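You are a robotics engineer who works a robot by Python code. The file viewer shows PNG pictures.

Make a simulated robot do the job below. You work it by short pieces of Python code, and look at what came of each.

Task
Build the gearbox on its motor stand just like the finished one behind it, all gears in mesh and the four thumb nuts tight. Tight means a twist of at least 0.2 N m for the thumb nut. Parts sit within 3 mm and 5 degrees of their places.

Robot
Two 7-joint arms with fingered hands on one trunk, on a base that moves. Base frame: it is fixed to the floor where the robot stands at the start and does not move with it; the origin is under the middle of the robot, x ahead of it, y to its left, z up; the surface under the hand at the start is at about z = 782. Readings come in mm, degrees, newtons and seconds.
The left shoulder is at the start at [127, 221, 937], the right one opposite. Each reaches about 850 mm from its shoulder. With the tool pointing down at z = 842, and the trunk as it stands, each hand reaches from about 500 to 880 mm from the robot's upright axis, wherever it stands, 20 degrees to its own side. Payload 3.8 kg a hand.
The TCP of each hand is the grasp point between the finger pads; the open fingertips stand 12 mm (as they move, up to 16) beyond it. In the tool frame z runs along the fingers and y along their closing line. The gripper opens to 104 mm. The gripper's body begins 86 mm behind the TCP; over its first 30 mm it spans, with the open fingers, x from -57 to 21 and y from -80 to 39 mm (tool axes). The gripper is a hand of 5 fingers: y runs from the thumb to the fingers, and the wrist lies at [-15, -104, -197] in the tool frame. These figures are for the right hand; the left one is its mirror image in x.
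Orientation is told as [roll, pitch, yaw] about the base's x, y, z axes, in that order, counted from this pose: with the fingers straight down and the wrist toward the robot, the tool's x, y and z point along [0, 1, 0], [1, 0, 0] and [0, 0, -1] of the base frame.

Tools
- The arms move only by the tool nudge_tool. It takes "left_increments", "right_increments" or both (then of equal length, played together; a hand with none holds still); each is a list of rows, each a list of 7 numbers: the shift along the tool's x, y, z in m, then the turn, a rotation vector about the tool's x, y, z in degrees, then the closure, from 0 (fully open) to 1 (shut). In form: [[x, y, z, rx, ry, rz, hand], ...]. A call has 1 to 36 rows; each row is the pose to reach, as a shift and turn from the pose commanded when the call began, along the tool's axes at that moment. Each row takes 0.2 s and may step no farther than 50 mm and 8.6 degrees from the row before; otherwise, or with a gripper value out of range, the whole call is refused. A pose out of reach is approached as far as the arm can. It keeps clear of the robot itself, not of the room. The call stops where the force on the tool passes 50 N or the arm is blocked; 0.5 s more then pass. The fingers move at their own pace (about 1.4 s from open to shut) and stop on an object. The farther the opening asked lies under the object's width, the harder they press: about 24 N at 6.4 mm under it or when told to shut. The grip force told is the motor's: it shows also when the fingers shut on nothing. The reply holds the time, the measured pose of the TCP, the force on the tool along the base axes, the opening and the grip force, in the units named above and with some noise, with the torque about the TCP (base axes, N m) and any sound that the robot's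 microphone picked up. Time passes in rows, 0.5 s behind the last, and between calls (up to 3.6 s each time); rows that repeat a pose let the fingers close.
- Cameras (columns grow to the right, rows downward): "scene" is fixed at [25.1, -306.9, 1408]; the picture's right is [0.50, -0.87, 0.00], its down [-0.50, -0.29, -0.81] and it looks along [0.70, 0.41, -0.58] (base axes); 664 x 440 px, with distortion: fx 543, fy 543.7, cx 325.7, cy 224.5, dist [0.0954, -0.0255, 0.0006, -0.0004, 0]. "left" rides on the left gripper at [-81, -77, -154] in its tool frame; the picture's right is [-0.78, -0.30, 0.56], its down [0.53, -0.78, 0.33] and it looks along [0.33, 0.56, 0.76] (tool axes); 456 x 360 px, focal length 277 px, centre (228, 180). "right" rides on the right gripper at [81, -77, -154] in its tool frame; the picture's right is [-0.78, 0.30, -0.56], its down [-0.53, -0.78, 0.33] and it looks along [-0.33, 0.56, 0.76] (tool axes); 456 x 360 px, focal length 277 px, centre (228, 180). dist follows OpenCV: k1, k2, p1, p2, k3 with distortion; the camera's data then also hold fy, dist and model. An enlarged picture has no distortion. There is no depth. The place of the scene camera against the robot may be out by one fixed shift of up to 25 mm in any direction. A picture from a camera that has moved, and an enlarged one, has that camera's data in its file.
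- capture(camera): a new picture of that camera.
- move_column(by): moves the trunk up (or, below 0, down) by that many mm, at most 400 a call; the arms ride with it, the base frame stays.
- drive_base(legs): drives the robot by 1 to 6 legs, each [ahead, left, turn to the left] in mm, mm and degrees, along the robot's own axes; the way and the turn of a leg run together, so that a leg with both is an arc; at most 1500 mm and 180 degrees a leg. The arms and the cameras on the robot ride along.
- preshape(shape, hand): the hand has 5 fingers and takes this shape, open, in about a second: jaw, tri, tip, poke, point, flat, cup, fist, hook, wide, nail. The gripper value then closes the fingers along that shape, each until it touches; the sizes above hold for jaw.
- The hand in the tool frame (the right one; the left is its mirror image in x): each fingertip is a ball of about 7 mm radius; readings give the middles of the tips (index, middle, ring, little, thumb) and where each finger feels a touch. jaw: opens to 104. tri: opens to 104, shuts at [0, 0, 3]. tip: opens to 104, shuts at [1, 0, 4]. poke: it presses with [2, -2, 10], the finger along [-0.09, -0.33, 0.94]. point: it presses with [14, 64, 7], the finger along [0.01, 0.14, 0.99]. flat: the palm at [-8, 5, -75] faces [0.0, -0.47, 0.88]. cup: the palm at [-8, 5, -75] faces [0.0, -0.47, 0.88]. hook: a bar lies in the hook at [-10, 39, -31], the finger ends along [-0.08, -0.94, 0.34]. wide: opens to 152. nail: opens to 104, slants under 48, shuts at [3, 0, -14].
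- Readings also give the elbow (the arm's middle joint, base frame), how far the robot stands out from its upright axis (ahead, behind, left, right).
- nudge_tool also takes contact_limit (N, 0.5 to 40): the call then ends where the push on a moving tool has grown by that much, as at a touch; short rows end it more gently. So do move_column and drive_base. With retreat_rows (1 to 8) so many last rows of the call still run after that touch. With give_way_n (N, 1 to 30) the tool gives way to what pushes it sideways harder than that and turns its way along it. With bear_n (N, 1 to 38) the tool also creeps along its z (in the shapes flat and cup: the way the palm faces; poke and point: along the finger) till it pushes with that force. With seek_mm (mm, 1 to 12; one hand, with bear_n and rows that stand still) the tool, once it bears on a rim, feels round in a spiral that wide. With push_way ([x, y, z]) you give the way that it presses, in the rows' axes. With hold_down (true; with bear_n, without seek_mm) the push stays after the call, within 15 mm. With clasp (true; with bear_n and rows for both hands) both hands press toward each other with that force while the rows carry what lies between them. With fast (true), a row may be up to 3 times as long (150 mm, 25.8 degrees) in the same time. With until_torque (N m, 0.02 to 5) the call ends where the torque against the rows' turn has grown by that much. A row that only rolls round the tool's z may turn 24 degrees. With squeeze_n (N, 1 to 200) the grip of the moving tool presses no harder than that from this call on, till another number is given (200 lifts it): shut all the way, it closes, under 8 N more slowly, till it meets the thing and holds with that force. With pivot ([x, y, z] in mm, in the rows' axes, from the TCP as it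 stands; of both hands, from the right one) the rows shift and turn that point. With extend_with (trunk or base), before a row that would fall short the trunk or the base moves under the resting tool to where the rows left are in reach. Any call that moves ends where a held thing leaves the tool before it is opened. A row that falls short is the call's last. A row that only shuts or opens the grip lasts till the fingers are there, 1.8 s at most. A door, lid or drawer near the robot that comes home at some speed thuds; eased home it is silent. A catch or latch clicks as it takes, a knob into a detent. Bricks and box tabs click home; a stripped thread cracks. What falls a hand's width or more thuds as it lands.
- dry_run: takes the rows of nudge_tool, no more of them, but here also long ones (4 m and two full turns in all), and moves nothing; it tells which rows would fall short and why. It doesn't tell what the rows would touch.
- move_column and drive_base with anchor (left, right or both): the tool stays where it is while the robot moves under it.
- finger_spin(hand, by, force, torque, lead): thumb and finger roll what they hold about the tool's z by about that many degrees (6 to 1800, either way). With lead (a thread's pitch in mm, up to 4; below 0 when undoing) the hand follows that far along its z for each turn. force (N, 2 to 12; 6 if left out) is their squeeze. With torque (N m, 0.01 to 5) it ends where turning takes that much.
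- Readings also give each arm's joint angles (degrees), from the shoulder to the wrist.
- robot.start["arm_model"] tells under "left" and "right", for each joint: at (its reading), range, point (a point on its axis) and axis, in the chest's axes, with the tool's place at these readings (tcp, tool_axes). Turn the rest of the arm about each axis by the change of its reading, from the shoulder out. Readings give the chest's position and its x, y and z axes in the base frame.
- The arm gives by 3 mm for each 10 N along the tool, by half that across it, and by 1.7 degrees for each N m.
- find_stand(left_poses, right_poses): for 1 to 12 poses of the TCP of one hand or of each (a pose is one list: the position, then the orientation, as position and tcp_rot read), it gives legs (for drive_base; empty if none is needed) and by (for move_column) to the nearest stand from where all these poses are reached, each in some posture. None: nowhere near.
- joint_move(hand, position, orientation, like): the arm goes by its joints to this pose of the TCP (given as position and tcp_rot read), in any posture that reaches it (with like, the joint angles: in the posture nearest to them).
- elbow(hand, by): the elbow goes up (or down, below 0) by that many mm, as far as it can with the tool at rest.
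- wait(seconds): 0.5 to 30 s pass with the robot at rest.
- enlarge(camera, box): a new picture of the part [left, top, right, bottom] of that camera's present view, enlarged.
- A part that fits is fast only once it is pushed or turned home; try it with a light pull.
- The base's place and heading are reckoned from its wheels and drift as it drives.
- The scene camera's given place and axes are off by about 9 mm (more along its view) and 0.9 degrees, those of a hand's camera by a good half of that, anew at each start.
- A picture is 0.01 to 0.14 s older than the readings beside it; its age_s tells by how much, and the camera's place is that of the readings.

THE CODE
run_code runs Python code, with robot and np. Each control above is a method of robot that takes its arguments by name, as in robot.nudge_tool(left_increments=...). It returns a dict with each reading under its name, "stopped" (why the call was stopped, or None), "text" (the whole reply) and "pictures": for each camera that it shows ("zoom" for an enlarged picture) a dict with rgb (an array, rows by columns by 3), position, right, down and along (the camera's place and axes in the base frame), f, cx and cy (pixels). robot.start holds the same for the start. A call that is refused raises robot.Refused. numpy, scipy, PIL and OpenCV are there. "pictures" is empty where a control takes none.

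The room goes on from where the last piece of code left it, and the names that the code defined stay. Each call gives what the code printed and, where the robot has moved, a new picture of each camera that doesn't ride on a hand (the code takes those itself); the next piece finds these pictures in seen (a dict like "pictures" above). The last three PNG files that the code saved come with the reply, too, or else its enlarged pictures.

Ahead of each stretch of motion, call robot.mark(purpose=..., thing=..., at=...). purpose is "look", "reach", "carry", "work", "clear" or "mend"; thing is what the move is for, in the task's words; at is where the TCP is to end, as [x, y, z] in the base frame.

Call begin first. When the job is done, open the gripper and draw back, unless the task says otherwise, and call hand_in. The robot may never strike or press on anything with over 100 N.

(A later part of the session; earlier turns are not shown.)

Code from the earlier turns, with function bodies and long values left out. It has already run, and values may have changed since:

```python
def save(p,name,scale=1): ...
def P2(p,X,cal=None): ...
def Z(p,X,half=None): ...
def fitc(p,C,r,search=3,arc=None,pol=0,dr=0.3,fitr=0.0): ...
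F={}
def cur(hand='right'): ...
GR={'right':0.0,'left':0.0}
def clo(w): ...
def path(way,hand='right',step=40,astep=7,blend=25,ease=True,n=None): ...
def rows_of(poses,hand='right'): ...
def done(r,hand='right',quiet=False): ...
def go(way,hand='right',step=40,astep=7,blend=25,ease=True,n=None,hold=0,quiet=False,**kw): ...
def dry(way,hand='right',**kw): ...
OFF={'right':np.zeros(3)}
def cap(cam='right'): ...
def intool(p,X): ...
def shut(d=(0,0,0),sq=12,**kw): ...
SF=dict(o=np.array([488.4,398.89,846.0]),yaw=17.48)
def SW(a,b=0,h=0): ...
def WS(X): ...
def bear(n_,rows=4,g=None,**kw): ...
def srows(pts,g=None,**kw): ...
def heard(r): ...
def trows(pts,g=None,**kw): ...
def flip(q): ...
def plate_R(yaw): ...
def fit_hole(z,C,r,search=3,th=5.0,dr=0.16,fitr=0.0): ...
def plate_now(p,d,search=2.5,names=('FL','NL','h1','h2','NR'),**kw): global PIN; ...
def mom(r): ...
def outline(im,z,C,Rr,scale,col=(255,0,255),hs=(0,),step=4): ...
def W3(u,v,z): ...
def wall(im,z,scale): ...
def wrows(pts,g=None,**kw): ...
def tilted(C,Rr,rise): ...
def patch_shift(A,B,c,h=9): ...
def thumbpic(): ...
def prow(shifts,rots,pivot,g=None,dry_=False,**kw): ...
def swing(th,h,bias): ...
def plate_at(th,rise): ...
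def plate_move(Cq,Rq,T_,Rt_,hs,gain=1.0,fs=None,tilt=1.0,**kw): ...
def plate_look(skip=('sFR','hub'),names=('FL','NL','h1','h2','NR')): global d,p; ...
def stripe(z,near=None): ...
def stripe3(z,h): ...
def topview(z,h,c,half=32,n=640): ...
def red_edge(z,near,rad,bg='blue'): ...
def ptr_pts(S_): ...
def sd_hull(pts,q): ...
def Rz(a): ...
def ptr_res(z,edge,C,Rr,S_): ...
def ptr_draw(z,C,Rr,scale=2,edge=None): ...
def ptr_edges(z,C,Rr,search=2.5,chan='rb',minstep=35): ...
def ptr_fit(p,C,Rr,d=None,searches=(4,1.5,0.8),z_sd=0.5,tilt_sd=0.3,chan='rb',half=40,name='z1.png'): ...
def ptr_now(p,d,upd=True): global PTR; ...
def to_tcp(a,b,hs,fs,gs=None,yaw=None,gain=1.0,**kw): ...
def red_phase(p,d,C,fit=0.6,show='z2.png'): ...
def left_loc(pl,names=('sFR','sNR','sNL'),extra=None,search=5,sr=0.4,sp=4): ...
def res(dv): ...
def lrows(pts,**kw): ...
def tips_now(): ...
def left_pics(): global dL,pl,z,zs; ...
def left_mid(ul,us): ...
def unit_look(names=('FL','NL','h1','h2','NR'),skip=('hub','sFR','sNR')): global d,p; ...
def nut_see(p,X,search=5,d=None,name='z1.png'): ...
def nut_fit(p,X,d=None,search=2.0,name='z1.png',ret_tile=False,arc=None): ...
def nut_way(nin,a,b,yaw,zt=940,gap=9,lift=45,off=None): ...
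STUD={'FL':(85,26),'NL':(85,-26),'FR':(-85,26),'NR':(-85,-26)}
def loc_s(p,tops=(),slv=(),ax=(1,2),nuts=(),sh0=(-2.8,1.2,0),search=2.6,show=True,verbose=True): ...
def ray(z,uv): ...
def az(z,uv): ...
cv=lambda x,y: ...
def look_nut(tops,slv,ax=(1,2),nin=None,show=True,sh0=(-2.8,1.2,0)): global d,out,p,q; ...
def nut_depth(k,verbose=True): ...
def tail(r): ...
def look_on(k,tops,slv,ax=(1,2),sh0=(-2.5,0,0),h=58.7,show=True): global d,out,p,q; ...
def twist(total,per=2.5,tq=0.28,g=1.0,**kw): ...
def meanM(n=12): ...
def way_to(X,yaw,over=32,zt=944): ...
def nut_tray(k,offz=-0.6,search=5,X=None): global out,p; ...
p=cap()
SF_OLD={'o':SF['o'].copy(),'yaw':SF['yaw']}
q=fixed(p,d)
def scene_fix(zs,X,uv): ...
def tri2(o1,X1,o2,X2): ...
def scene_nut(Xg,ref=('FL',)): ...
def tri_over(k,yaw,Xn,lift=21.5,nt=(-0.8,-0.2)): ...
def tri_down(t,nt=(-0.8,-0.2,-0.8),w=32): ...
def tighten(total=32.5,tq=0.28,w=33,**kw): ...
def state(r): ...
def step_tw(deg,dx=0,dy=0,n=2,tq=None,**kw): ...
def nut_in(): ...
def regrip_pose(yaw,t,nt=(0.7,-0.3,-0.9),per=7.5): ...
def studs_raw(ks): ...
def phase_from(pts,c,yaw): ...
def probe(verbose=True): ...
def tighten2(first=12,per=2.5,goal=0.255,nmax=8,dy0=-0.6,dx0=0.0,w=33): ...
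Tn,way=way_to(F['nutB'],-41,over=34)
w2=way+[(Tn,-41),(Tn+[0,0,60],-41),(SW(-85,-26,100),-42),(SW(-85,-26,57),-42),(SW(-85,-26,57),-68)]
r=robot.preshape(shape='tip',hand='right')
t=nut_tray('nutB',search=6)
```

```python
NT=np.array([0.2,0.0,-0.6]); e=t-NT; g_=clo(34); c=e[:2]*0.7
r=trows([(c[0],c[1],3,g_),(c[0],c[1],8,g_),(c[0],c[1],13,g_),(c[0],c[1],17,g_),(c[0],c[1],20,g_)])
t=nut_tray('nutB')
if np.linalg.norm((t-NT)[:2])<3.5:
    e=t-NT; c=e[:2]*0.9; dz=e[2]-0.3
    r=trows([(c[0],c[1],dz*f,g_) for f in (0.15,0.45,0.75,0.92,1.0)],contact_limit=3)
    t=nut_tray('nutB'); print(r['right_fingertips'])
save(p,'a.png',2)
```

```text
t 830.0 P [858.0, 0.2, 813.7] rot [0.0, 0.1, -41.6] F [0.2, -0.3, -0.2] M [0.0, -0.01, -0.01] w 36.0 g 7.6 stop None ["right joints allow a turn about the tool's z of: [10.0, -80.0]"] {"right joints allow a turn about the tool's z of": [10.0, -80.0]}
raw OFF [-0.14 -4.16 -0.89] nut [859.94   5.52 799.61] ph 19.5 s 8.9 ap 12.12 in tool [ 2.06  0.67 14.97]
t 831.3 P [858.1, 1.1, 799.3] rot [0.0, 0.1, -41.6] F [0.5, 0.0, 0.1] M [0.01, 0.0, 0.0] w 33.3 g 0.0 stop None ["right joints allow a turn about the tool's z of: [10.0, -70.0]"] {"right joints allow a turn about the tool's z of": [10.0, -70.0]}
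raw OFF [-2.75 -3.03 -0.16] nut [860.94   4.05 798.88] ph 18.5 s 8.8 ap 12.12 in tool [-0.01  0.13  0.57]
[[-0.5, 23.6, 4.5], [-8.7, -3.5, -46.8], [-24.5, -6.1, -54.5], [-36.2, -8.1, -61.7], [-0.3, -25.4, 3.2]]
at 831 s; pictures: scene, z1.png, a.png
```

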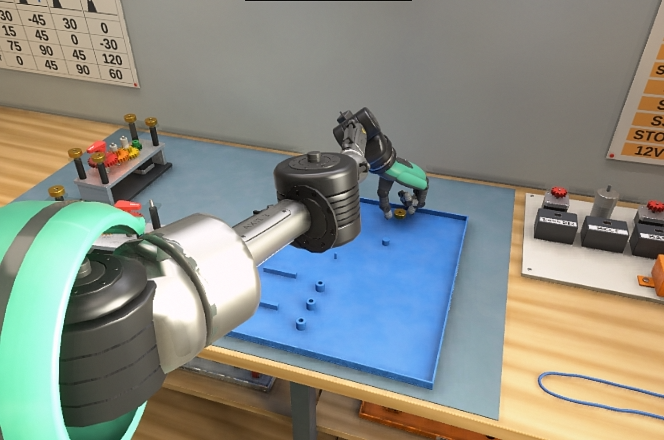

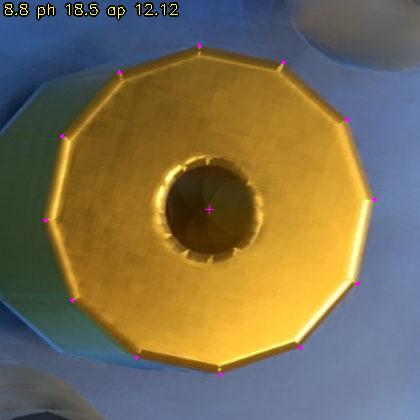

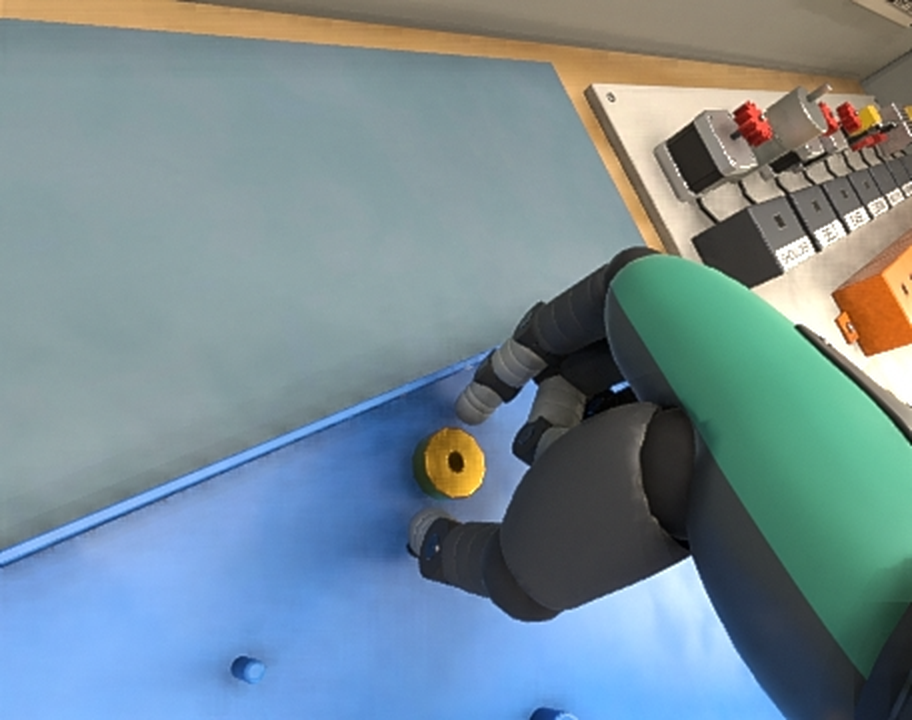

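```python
r=shut((0,0,0.7),sq=5); print(r['right_fingertips'])
t=nut_tray('nutB'); NIN=t.copy()
Tn,way=nut_way(NIN,-85,-26,-45,zt=944,gap=16); print(Tn); dry(way+[(Tn-[0,0,27],-45)],blend=30)
```

```text
t 832.7 P [858.6, 1.3, 797.6] rot [0.0, 0.0, -41.6] F [-0.4, 0.3, -0.6] M [-0.02, 0.0, 0.02] w 20.5 g 4.8 stop None ["right joints allow a turn about the tool's z of: [0.0, -70.0]"] {'right_touch': [[1.3, 11.1, 4.1], None, None, None, [-0.5, -12.4, 3.1]], "right joints allow a turn about the tool's z of": [0.0, -70.0]}
[[-0.2, 16.0, 5.0], [-8.8, -3.5, -51.1], [-24.4, -7.0, -58.0], [-35.1, -7.8, -64.5], [-0.9, -17.4, 3.2]]
raw OFF [-3.32 -3.18 -1.19] nut [861.91   5.14 799.92] ph 20.0 s 7.4 ap 12.12 in tool [ 0.49 -0.44 -1.12]
[491.72 310.6  930.27]
every row is in reach
right fingertips at the last pose, as now bent (base frame): [[502.0, 298.0, 900.0], [482.0, 306.0, 955.0], [468.0, 297.0, 963.0], [460.0, 290.0, 969.0], [478.0, 322.0, 901.0]]
at 833 s; pictures: scene, z1.png
```

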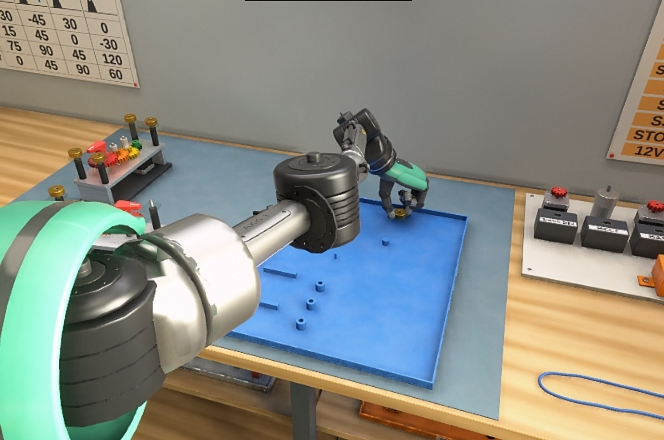

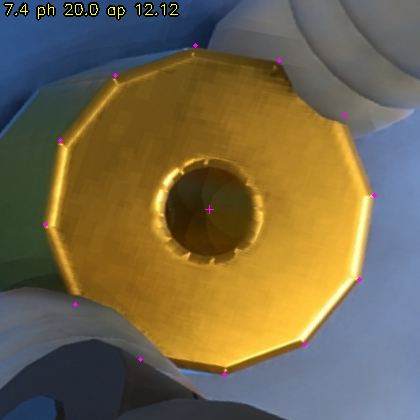

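```python
robot.mark(purpose="carry",thing="thumb nut",at=(Tn-[0,0,23]).tolist())
r=go(way,blend=30); heard(r); print(cur()[0]-Tn, r['right_fingertips'])
p=cap(); save(p,'a.png',2); print(OFF)
z1=Z(p,SW(-85,-26,62)); save(z1,'b.png',2)
for k in STUD: print(k,P2(p,SW(*STUD[k],57.35))*2)
s=cap('scene'); zs=Z(s,SW(-85,-10,66)); save(zs,'c.png',2)
```

```text
t 836.3 P [492.2, 308.9, 930.9] rot [-0.3, 0.2, -44.6] F [0.3, -0.9, -0.4] M [-0.01, 0.03, 0.03] w 20.4 g 4.5 stop None ["right joints allow a turn about the tool's z of: [60.0, -290.0]"] {'right_touch': [[0.5, 10.6, 4.4], None, None, None, [0.2, -12.9, 2.9]], "right joints allow a turn about the tool's z of": [60.0, -290.0]}
[]
[ 0.48 -1.7   0.63] [[-0.3, 15.0, 4.2], [-7.7, -2.5, -57.2], [-24.3, -5.5, -64.0], [-37.2, -6.4, -68.7], [-0.9, -17.4, 3.2]]
{'right': array([-1.8 , -2.09, -1.31])}
FL [-413.87  822.32]
NL [-225.4  1050.68]
FR [331.21 366.07]
NR [410.33 480.41]
at 836 s; pictures: scene, a.png, b.png, c.png
```

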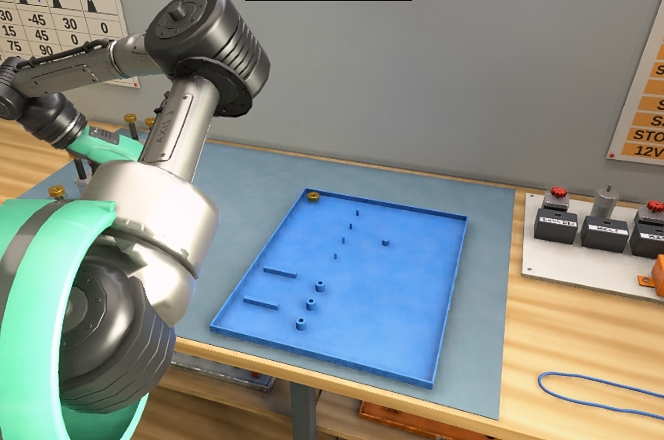

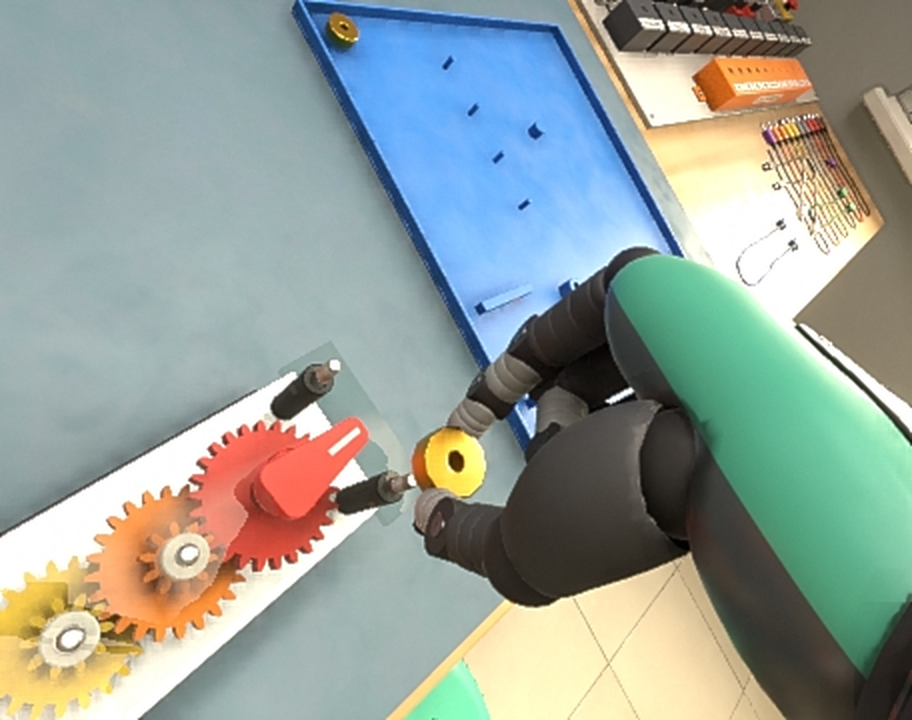

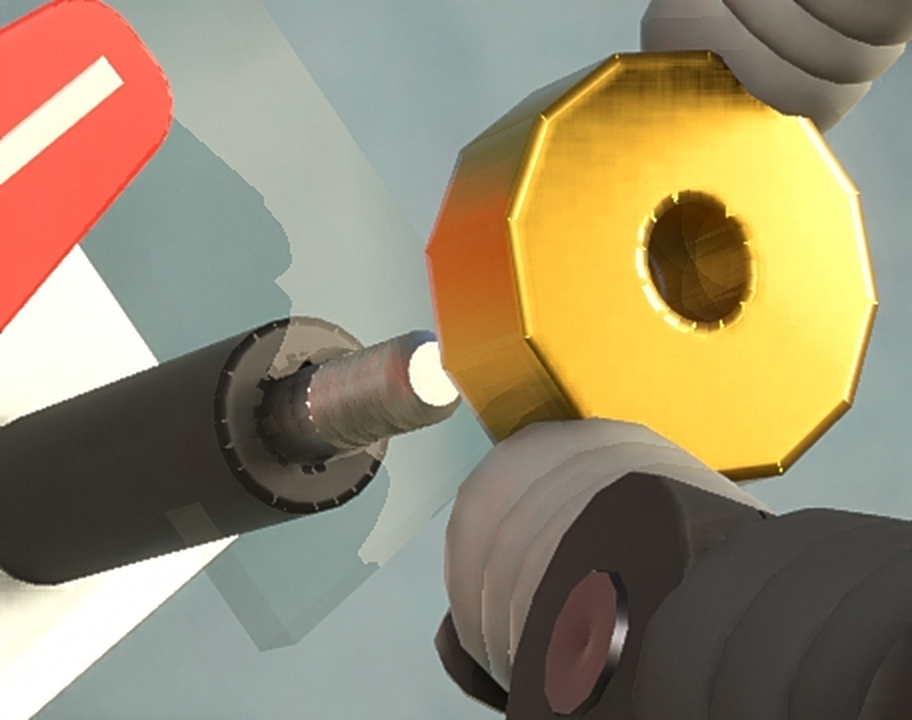

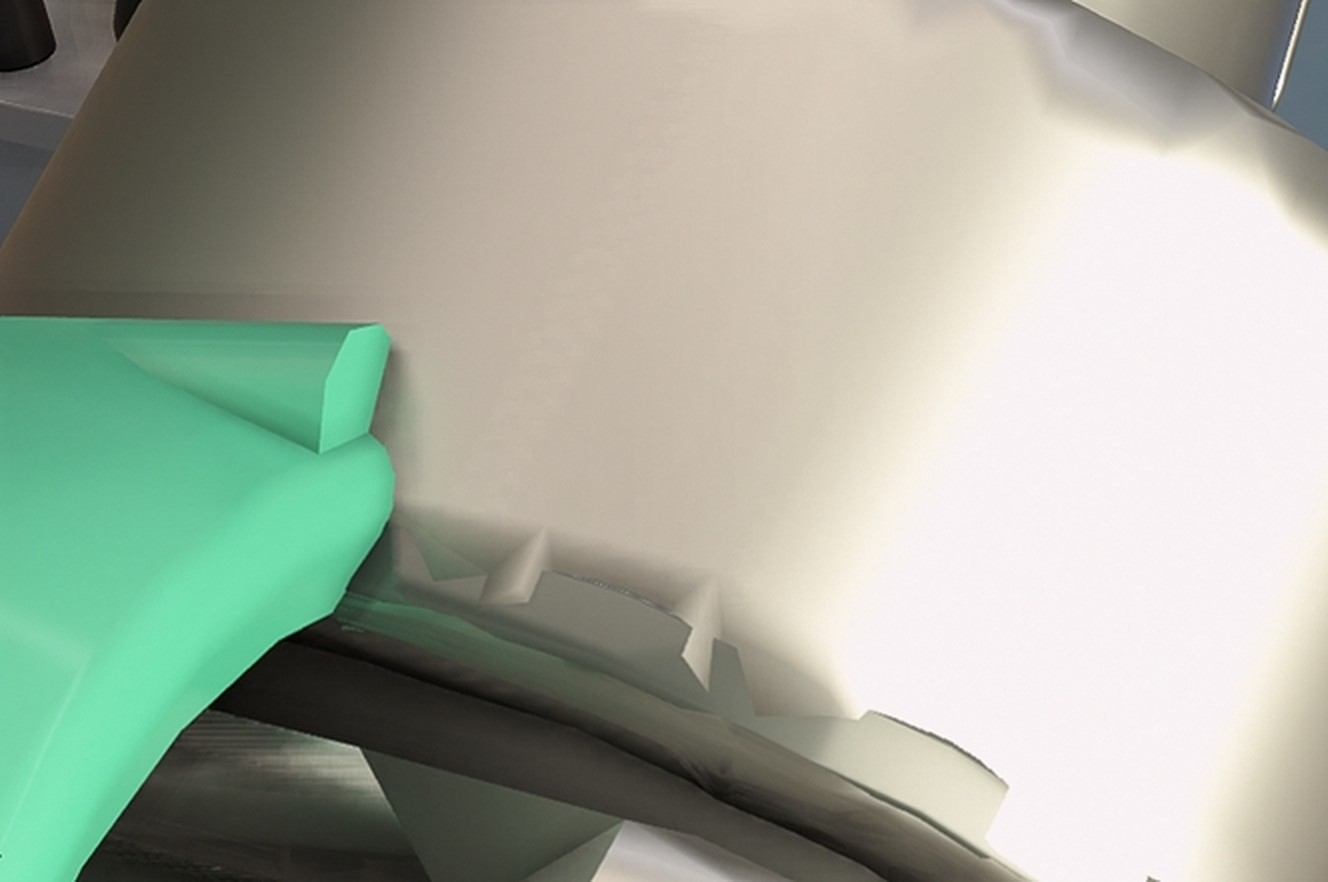

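```python
A=studs_raw(('FR','NR'))
for i,a_ in ((1,20.88),(2,-13.12)):
    X=SW(a_,0,45.4); z=Z(p,X); C,rr,s_=fitc(z,X,1.85,search=4,pol=-1); print('ax',i,WS(C)-[a_,0,45.4],s_); A[i]=C
v=A[1]-(A['FR']+A['NR'])/2; w=A['FR']-A['NR']; print('yaw',np.degrees(np.arctan2(v[1],v[0]))-90,np.degrees(np.arctan2(w[1],w[0])),np.linalg.norm(w))
```

```text
FR [-1.62 -0.6   0.  ] 19.186209
NR [-0.76 -0.55  0.  ] 15.524654
ax 1 [-1.01  1.17 -0.  ] 15.822268
ax 2 [-0.92  0.76 -0.  ] 15.181187
yaw 18.55682360474634 18.545304844135188 51.96581444256731
at 836 s; pictures: 3212_zoom.png, 3213_zoom.png, 3214_zoom.png
```

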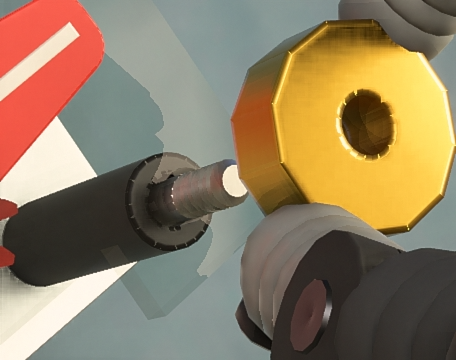

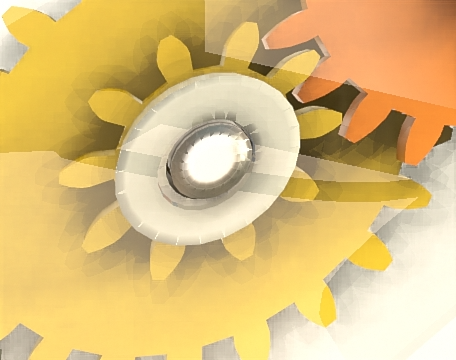

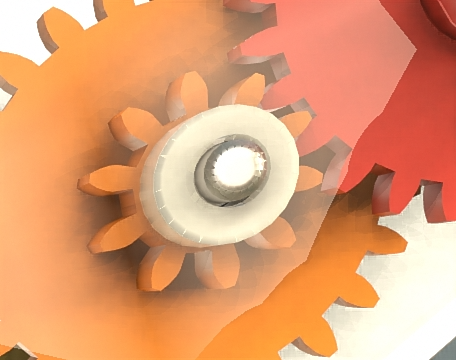

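```python
SF['yaw']=18.55
sh=np.mean([A[k]-SW(*STUD[k],57.35) for k in ('FR','NR')],0); SF['o']=SF['o']+sh+np.array([-0.5,0.1,0]); print(SF,SF['o']-SF_OLD['o'])
look_nut(('FR','NR'),(),ax=(1,2),sh0=(0.5,0,0))
```

```text
{'o': array([489.87, 401.51, 845.64]), 'yaw': 18.55} [1.27 2.72 0.  ]
locate [-0.01  0.   -0.01  0.06  0.46  0.18] {'topFR': 0.05, 'topNR': 0.04, 'ax1': 0.06, 'ax2': 0.24}
OFF [-1.34 -2.01 -1.06]
nut [-86.3  -24.91  87.44] in tool [ 0.73 -0.48 -1.12] ph 17.0 s 7.0 ap 12.12 tcp [-87.05 -25.35  86.32]
at 836 s; pictures: loc.png, z1.png
```

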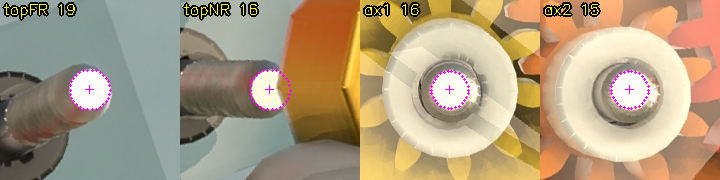

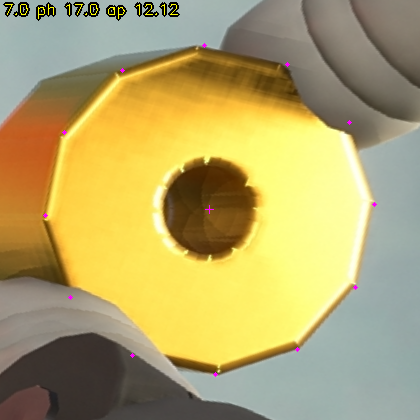

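```python
NIN=np.array([0.73,-0.48,-1.12]); c=np.array([1.3,-1.1])*0.85
r=srows([(c[0],c[1],-2),(c[0],c[1],-7),(c[0],c[1],-11),(c[0],c[1],-13)])
look_nut(('FR',),('NR',),ax=(1,2),sh0=(0.5,0,0))
```

```text
t 837.4 P [490.3, 311.8, 918.3] rot [-0.2, -0.1, -45.1] F [-0.6, -0.9, -0.4] M [-0.03, 0.0, -0.02] w 20.4 g 5.2 stop None ["right joints allow a turn about the tool's z of: [40.0, -300.0]"] {'right_touch': [[1.3, 10.7, 3.7], None, None, None, [0.1, -13.8, 2.8]], "right joints allow a turn about the tool's z of": [40.0, -300.0]}
locate [-0.02  0.02 -0.11  0.72  1.09  0.05] {'topFR': 0.04, 'slvNR': 0.46, 'ax1': 0.0, 'ax2': 0.19}
OFF [-1.58 -1.05 -0.98]
nut [-83.86 -25.92  74.76] in tool [ 0.71 -0.57 -1.12] ph 19.0 s 6.9 ap 12.12 tcp [-84.69 -26.3   73.64]
at 837 s; pictures: scene, loc.png, z1.png
```

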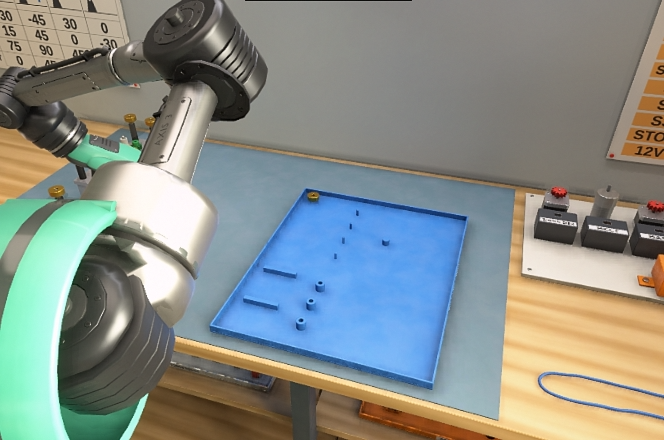

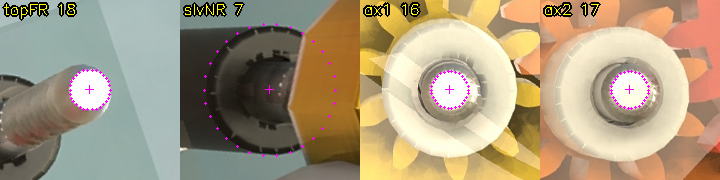

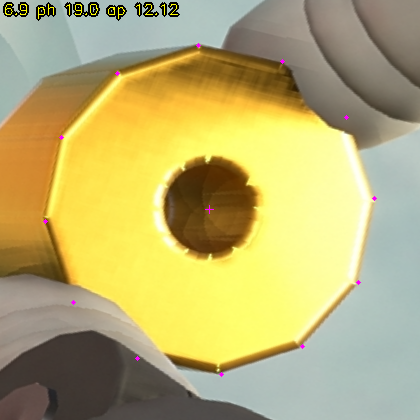

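```python
c=np.array([-1.14,-0.08])*0.8
r=srows([(c[0],c[1],-z_) for z_ in (1.0,2.6,4.0,5.4,6.8,8.2,9.6,10.6)],contact_limit=3); heard(r)
if not r['stopped']:
    r=bear(2.5,rows=5); heard(r)
look_nut(('FR',),(),ax=(1,2),sh0=(0.5,0,0),show=False)
save(p,'a.png',2)
```

```text
t 839.3 P [490.2, 309.3, 908.7] rot [-0.1, -0.1, -45.0] F [0.4, -0.1, 1.0] M [0.01, 0.02, 0.0] w 20.9 g 5.4 stop None ["right joints allow a turn about the tool's z of: [40.0, -300.0]"] {'right_touch': [[1.1, 11.3, 3.8], None, None, None, [0.0, -13.1, 2.6]], "right joints allow a turn about the tool's z of": [40.0, -300.0]}
[]
t 840.7 P [489.9, 309.6, 904.8] rot [-0.2, 0.0, -45.1] F [1.6, -0.5, 3.9] M [0.0, -0.02, 0.0] w 20.9 g 5.2 stop None ["right joints allow a turn about the tool's z of: [40.0, -300.0]"] {'right_mean force': [0.83, -0.34, 0.79], 'right_touch': [[0.9, 11.2, 4.1], None, None, None, [-0.7, -12.5, 1.3]], "right joints allow a turn about the tool's z of": [40.0, -300.0]}
['right_mean force: [0.83, -0.34, 0.79]']
locate [-0.03  0.06  0.05  1.25 -0.    0.57] {'topFR': 0.02, 'ax1': 0.16, 'ax2': 0.1}
OFF [-1.64 -1.54 -0.85]
nut [-86.6  -26.14  61.13] in tool [ 0.72  0.81 -1.13] ph 17.5 s 7.2 ap 11.88 tcp [-86.2  -27.17  60.01]
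at 841 s; pictures: scene, z1.png, a.png
```

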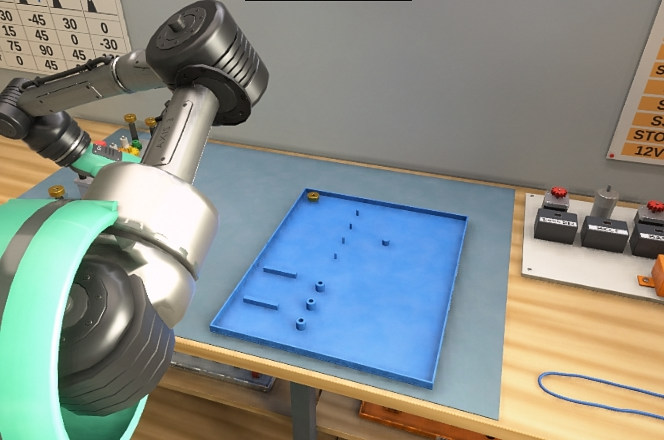

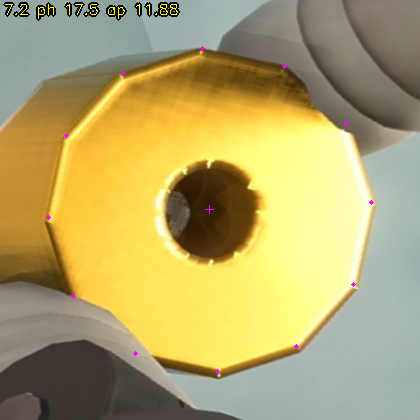

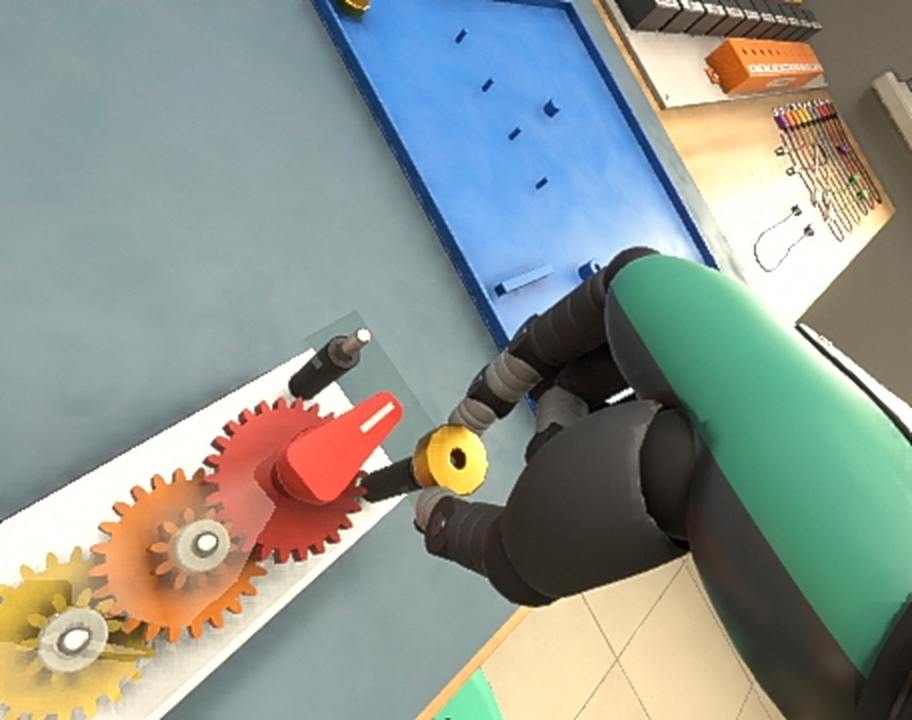

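```python
robot.mark(purpose="work",thing="thumb nut",at=(cur()[0]-[0,0,2]).tolist())
r=robot.finger_spin(hand='right',by=1260,force=6,lead=0.55); done(r); tail(r); print(r['right_fingertips'])
GR['right']=clo(r['right_gripper_width'])
look_on('NR',('FR','NR'),(),ax=(1,2),sh0=(0.5,0,0),h=58.8)
save(p,'a.png',2)
```

```text
t 894.1 P [490.7, 310.2, 901.5] rot [-0.2, 0.2, -45.1] F [1.2, 0.6, -0.1] M [0.02, 0.03, -0.02] w 28.6 g 0.1 stop it turns too hard, or the strokes slip, at about 0.17 N m ['fingers rolled: 1181.0', 'strokes: 27', 'stopped: it turns too hard, or the strokes slip, at about 0.17 N m'] {}
['fingers rolled: 1181.0', 'strokes: 27', 'stopped: it turns too hard, or the strokes slip, at about 0.17 N m']
[[-0.9, 20.0, 4.3], [-8.2, -3.7, -48.6], [-25.4, -5.8, -57.9], [-37.0, -7.0, -62.5], [1.2, -21.8, 3.3]]
locate [-0.01 -0.    0.15  0.39  0.23  0.53] {'topFR': 0.09, 'topNR': 0.11, 'ax1': 0.03, 'ax2': 0.22}
nut [-85.35 -26.05  58.8 ] ph 24.5 s 8.0 ap 11.88 in tool [ 1.11  0.42 -1.79] tcp [-85.47 -27.24  57.02] OFF [-0.54 -1.61 -1.16]
stud top at [-85.13 -26.02  57.35] score 25.1 nut top over stud top 1.75 across 0.04
at 894 s; pictures: scene, loc.png, z1.png, a.png
```

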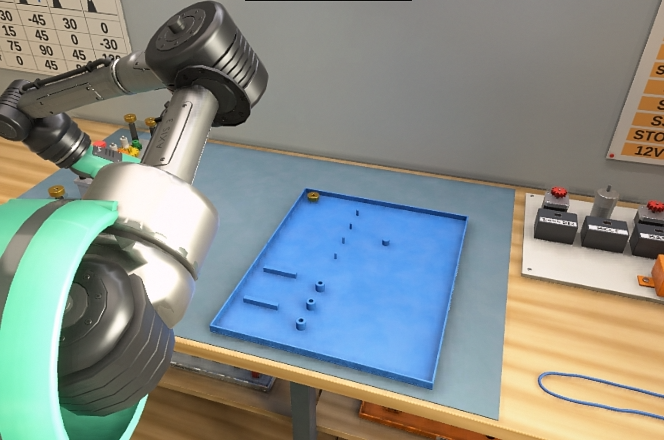

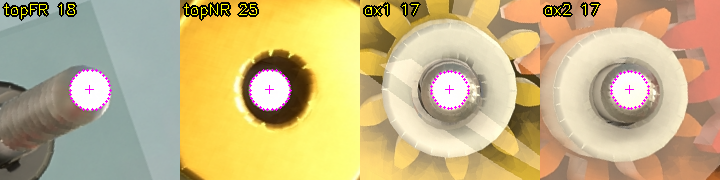

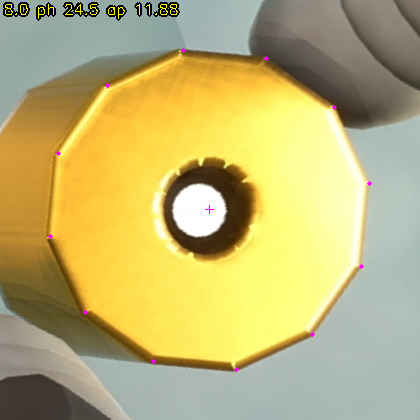

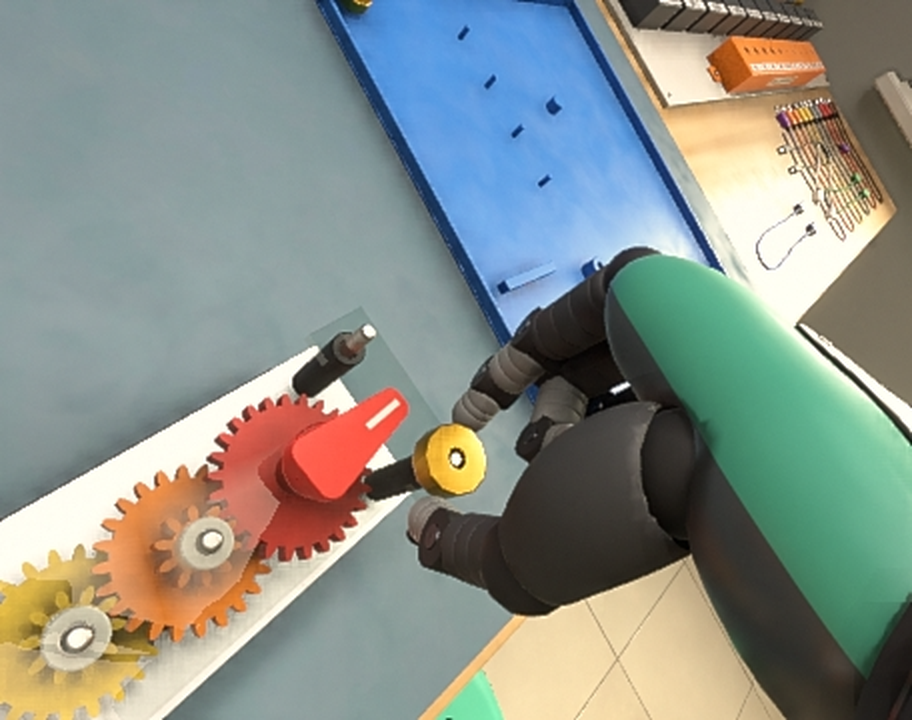

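```python
tri_over('NR',-41.5,SW(-85.1,-26,58.7),lift=10,nt=(-0.4,-0.8))
look_on('NR',('FR','NR'),(),ax=(1,2),sh0=(0.5,0,0),h=58.7,show=False)
save(p,'a.png',2)
```

```text
t 895.3 P [493.4, 310.9, 912.5] rot [0.2, 0.0, -41.3] F [0.2, -0.6, 0.9] M [0.0, 0.02, -0.01] w 27.8 g 0.0 stop None ["right joints allow a turn about the tool's z of: [60.0, -290.0]"] {"right joints allow a turn about the tool's z of": [60.0, -290.0]}
t 896.2 P [493.4, 311.0, 912.5] rot [0.2, -0.1, -41.4] F [0.1, 0.0, 1.0] M [-0.04, -0.05, 0.01] w 95.8 g 0.1 stop None [] {}
locate [-0.02  0.01  0.1   0.84  1.13  0.56] {'topFR': 0.08, 'topNR': 0.1, 'ax1': 0.05, 'ax2': 0.29}
nut [-85.44 -26.04  58.7 ] ph 24.5 s 8.3 ap 11.88 in tool [-1.03 -1.    8.1 ] tcp [-85.81 -24.65  66.8 ] OFF [-0.4  -1.31  0.06]
stud top at [-85.12 -25.99  57.35] score 25.1 nut top over stud top 1.81 across 0.04
at 896 s; pictures: scene, z1.png, a.png
```

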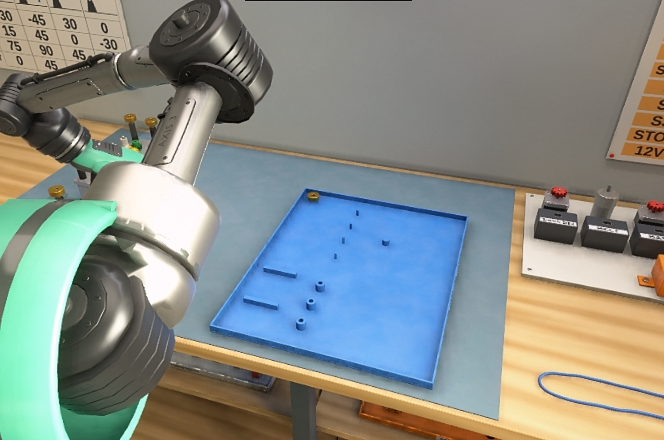

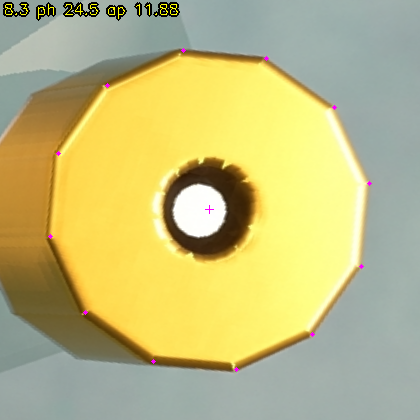

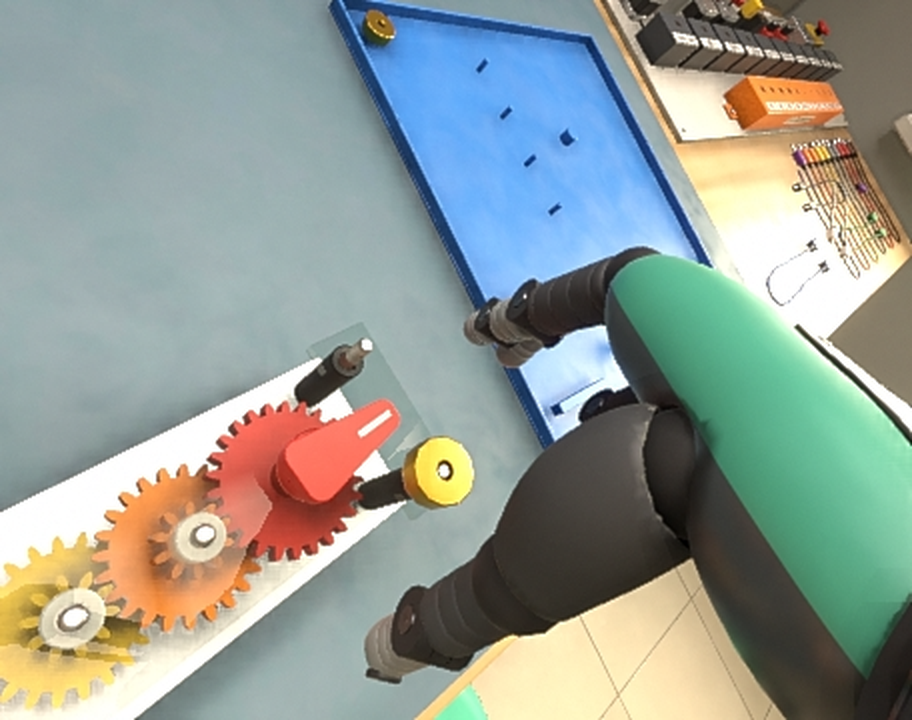

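```python
t=intool(q,SW(-85.1,-26,58.7)); e=t-np.array([-0.3,-1.0,-0.9]); c=e[:2]*0.85; g_=clo(32)
r=trows([(c[0],c[1],e[2]*f,g_) for f in (0.08,0.2,0.4,0.65,0.88,1.0)],contact_limit=3); print(r['right_fingertips'])
look_on('NR',('FR','NR'),(),ax=(1,2),sh0=(0.5,0,0),h=58.7,show=False); probe()
save(p,'a.png',2)
```

```text
t 899.2 P [493.5, 310.5, 901.8] rot [0.2, -0.1, -41.4] F [-0.2, 0.1, -0.4] M [0.0, -0.05, 0.04] w 32.1 g 0.0 stop None ["right joints allow a turn about the tool's z of: [60.0, -290.0]"] {"right joints allow a turn about the tool's z of": [60.0, -290.0]}
[[8.5, 22.6, 4.7], [-9.0, 23.1, 4.4], [-25.4, -6.4, -54.7], [-35.3, -8.0, -61.6], [0.4, -24.0, 2.8]]
locate [-0.   -0.01  0.06  0.11  0.85  0.39] {'topFR': 0.07, 'topNR': 0.08, 'ax1': 0.06, 'ax2': 0.26}
nut [-85.43 -26.08  58.7 ] ph 24.5 s 8.2 ap 11.88 in tool [-0.56 -1.42 -1.66] tcp [-86.36 -24.87  57.04] OFF [-0.27 -1.22 -0.88]
stud top at [-85.1  -25.98  57.35] score 25.3 nut top over stud top 1.82 across -0.00
   stud in tool [-0.83 -1.19] s 25 ph 24.5 (8.2)
at 899 s; pictures: scene, z1.png, a.png
```

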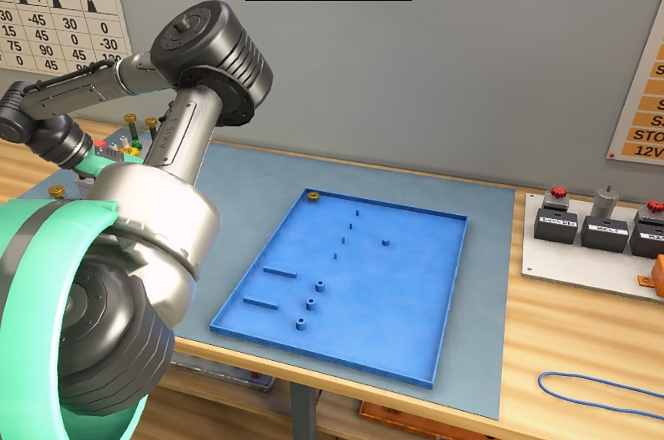

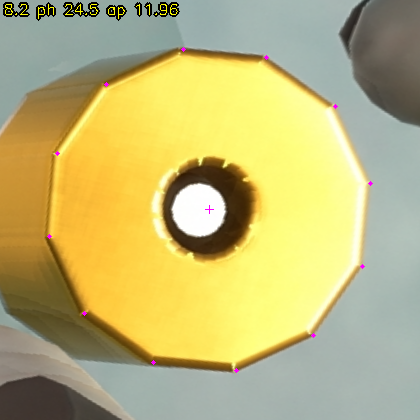

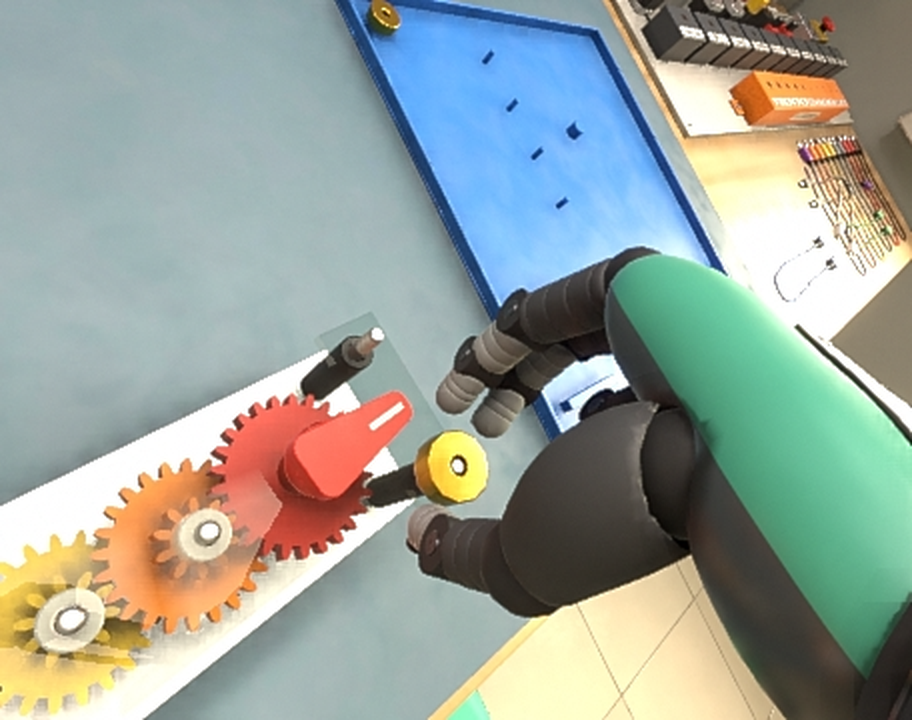

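```python
def tighten2(first=12,per=2.5,goal=0.25,nmax=7,dy0=-0.4,dx0=0.0,w=32):
    hist=[]
    r=robot.nudge_tool(right_increments=[[dx0/1000,dy0/1000,0,0,0,0,1.0]]*5,squeeze_n=24); GR['right']=1.0; done(r,quiet=True); state(r); t,ph=probe()
    robot.mark(purpose="work",thing="thumb nut",at=cur()[0].tolist())
    r=step_tw(first,n=max(2,int(round(first/2.5)))); 
    for i in range(nmax+1):
        ft=np.array(r['right_fingertips']); Ft=cur()[1].T@np.array(r['right_force']); Fx=Ft[0]
        t,ph=probe(); M=r['right_moment'][2]+(t[0]*Ft[1]-t[1]*Ft[0])/1000; hist.append((round(r['clock'],1),round(float(M),3),ph))
        bad=ft[1,1]-t[1]<9.5 or t[0]>2.8 or t[0]<-3.6 or abs(Fx)>8.5
        if M>=goal or bad or i==nmax: print('END',M,'bad' if bad else ''); break
        dx=float(np.clip(0.5*(t[0]+0.3),0,1.0)) if t[0]>-0.3 else (-0.5 if t[0]<-2.3 else 0.0)
        r=step_tw(per,dx=dx,n=2)
    robot.mark(purpose="clear",thing="thumb nut",at=cur()[0].tolist())
    r=trows([(0,0,0,clo(w))]); heard(r); t,ph=probe(); print(hist,'final ph',ph)
    return hist
H_NR=tighten2()
p=cap(); save(p,'a.png',2)
```

```text
yaw -41.3 Mz 0.04 F_tool [ 1.85 -2.29 -0.49] g 23.7 tips [[9.8, 12.6, 3.9], [-8.9, 15.0, 2.5], [1.1, -15.5, 3.8]] touch [[5.9, 9.9, 1.9], [-8.0, 9.8, 3.2], None, None, [0.6, -11.6, 3.0]]
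   stud in tool [-1.    0.66] s 25 ph 25.0 (5.8)
   yaw -52.9 Mz 0.09 F_tool [ 2.51 -1.99  0.1 ] g 24.1 tips [[9.8, 12.6, 3.9], [-11.1, 12.6, 4.3], [-1.6, -15.5, 2.7]] touch [[6.5, 10.3, 3.3], [-6.9, 9.9, 3.9], None, None, [-2.3, -10.9, 2.0]]
   stud in tool [-1.2   0.78] s 25 ph 25.5 (5.7)
   yaw -55.6 Mz 0.09 F_tool [ 4.36 -2.83  0.64] g 24.0 tips [[9.8, 12.6, 3.9], [-11.1, 12.6, 4.3], [-2.9, -15.0, 1.7]] touch [[5.3, 8.8, 3.4], [-6.6, 11.4, 3.8], None, None, [-3.4, -11.1, 2.1]]
   stud in tool [-1.32  0.83] s 25 ph 25.5 (5.8)
   yaw -58.3 Mz 0.10 F_tool [ 3.68 -1.96  0.03] g 23.9 tips [[9.1, 12.3, 3.7], [-8.4, 13.6, 2.7], [-1.6, -16.1, 2.5]] touch [[7.4, 9.5, 2.8], [-6.3, 10.1, 3.2], None, None, [-1.9, -10.5, 1.7]]
   stud in tool [-0.96  0.69] s 24 ph 23.5 (5.5)
   yaw -60.4 Mz 0.12 F_tool [ 2.23 -3.11 -0.47] g 24.2 tips [[9.1, 12.3, 3.7], [-8.4, 13.6, 2.7], [-3.1, -16.6, 1.5]] touch [[6.8, 10.8, 3.5], [-6.3, 11.6, 2.8], None, None, [-2.8, -11.5, 1.6]]
   stud in tool [-1.25  0.7 ] s 23 ph 24.5 (5.6)
   yaw -62.9 Mz 0.19 F_tool [ 2.54 -3.65 -0.77] g 24.0 tips [[9.1, 12.3, 3.7], [-8.4, 13.6, 2.7], [-3.1, -16.6, 1.5]] touch [[6.5, 10.1, 2.5], [-6.7, 11.0, 3.0], None, None, [-1.7, -11.8, 1.9]]
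   stud in tool [-1.51  0.5 ] s 21 ph 23.0 (5.7)
   yaw -65.3 Mz 0.20 F_tool [ 2.53 -1.69  0.92] g 24.0 tips [[9.2, 12.8, 3.4], [-8.4, 13.6, 2.7], [-1.1, -16.2, 1.7]] touch [[5.3, 9.7, 2.2], [-6.0, 11.5, 3.1], None, None, [-1.5, -11.9, 1.6]]
   stud in tool [-1.43  0.55] s 19 ph 19.5 (5.4)
   yaw -67.9 Mz 0.19 F_tool [ 1.67 -1.47  0.82] g 24.2 tips [[9.2, 12.8, 3.4], [-8.4, 13.6, 2.7], [0.9, -16.3, 3.7]] touch [[6.7, 9.7, 2.6], [-6.0, 11.4, 3.3], None, None, [0.9, -11.0, 3.3]]
   stud in tool [-1.31  0.6 ] s 16 ph 16.5 (5.2)
   yaw -70.4 Mz 0.22 F_tool [ 3.51 -3.   -0.07] g 24.3 tips [[9.2, 12.8, 3.4], [-8.4, 13.6, 2.7], [0.9, -16.3, 3.7]] touch [[6.2, 9.4, 2.8], [-5.6, 10.7, 2.8], None, None, [0.6, -11.5, 2.6]]
   stud in tool [-1.36  0.5 ] s 14 ph 14.0 (5.1)
END 0.2223250891152696 
t 908.7 P [491.3, 310.7, 903.6] rot [0.2, 0.2, -70.9] F [0.4, 0.5, -0.3] M [-0.01, -0.02, 0.0] w 33.3 g 0.1 stop None ["right joints allow a turn about the tool's z of: [30.0, -320.0]"] {'right_mean force': [0.6, 1.02, -0.36], "right joints allow a turn about the tool's z of": [30.0, -320.0]}
['right_mean force: [0.6, 1.02, -0.36]']
   stud in tool [-0.38 -1.  ] s 16 ph 14.5 (8.2)
[(902.6, 0.09, 25.5), (903.3, 0.09, 25.5), (903.9, 0.099, 23.5), (904.5, 0.122, 24.5), (905.3, 0.194, 23.0), (905.9, 0.201, 19.5), (906.7, 0.191, 16.5), (907.2, 0.222, 14.0)] final ph 14.5
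at 909 s; pictures: scene, z1.png, a.png
```

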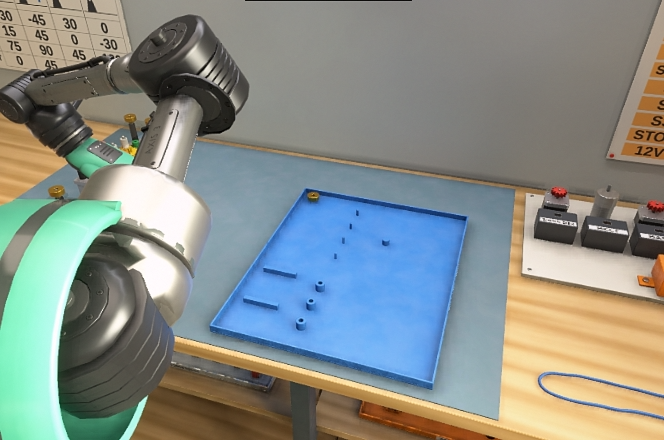

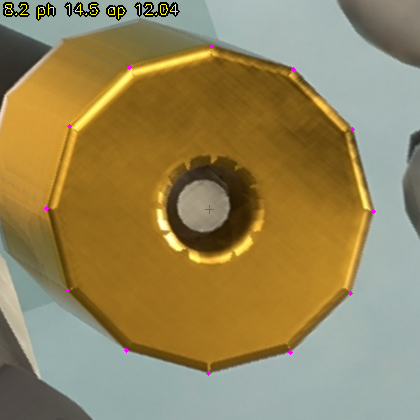

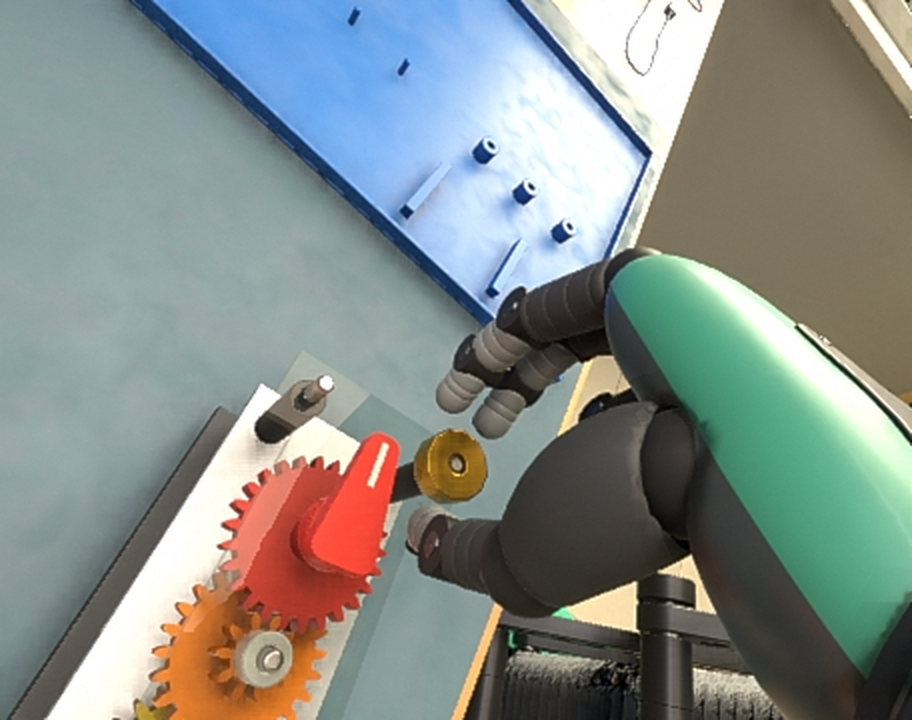

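```python
t,ph=probe()
robot.mark(purpose="work",thing="thumb nut",at=cur()[0].tolist())
r=regrip_pose(-38,[t[0],t[1],-0.8],nt=(-0.3,-0.3,-0.9)); print(r['right_fingertips'])
look_on('NR',('FR','NR'),(),ax=(1,2),sh0=(0.5,0,0),h=58.7,show=False); t,ph=probe()
save(p,'a.png',2)
```

```text
stud in tool [-0.38 -1.  ] s 17 ph 14.5 (8.1)
t 910.3 P [491.4, 310.6, 903.1] rot [-0.2, -0.1, -37.9] F [-0.5, -0.1, 0.6] M [-0.02, 0.0, -0.03] w 33.3 g 0.1 stop None ["right joints allow a turn about the tool's z of: [60.0, -290.0]"] {"right joints allow a turn about the tool's z of": [60.0, -290.0]}
[[8.8, 22.0, 4.2], [-8.9, 23.5, 4.6], [-25.1, -6.6, -55.0], [-35.7, -9.4, -62.2], [-0.1, -23.8, 2.5]]
locate [-0.04  0.05  0.1   2.24  1.52  0.1 ] {'topFR': 0.06, 'topNR': 0.07, 'ax1': 0.04, 'ax2': 0.2}
nut [-85.35 -25.8   58.7 ] ph 14.5 s 8.3 ap 11.80 in tool [ 0.3   0.79 -1.04] tcp [-84.86 -26.49  57.66] OFF [-0.35 -2.02 -0.2 ]
stud top at [-85.12 -26.01  57.35] score 25.2 nut top over stud top 1.60 across 0.25
   stud in tool [0.09 0.63] s 25 ph 15.0 (8.3)
at 910 s; pictures: scene, z1.png, a.png
```

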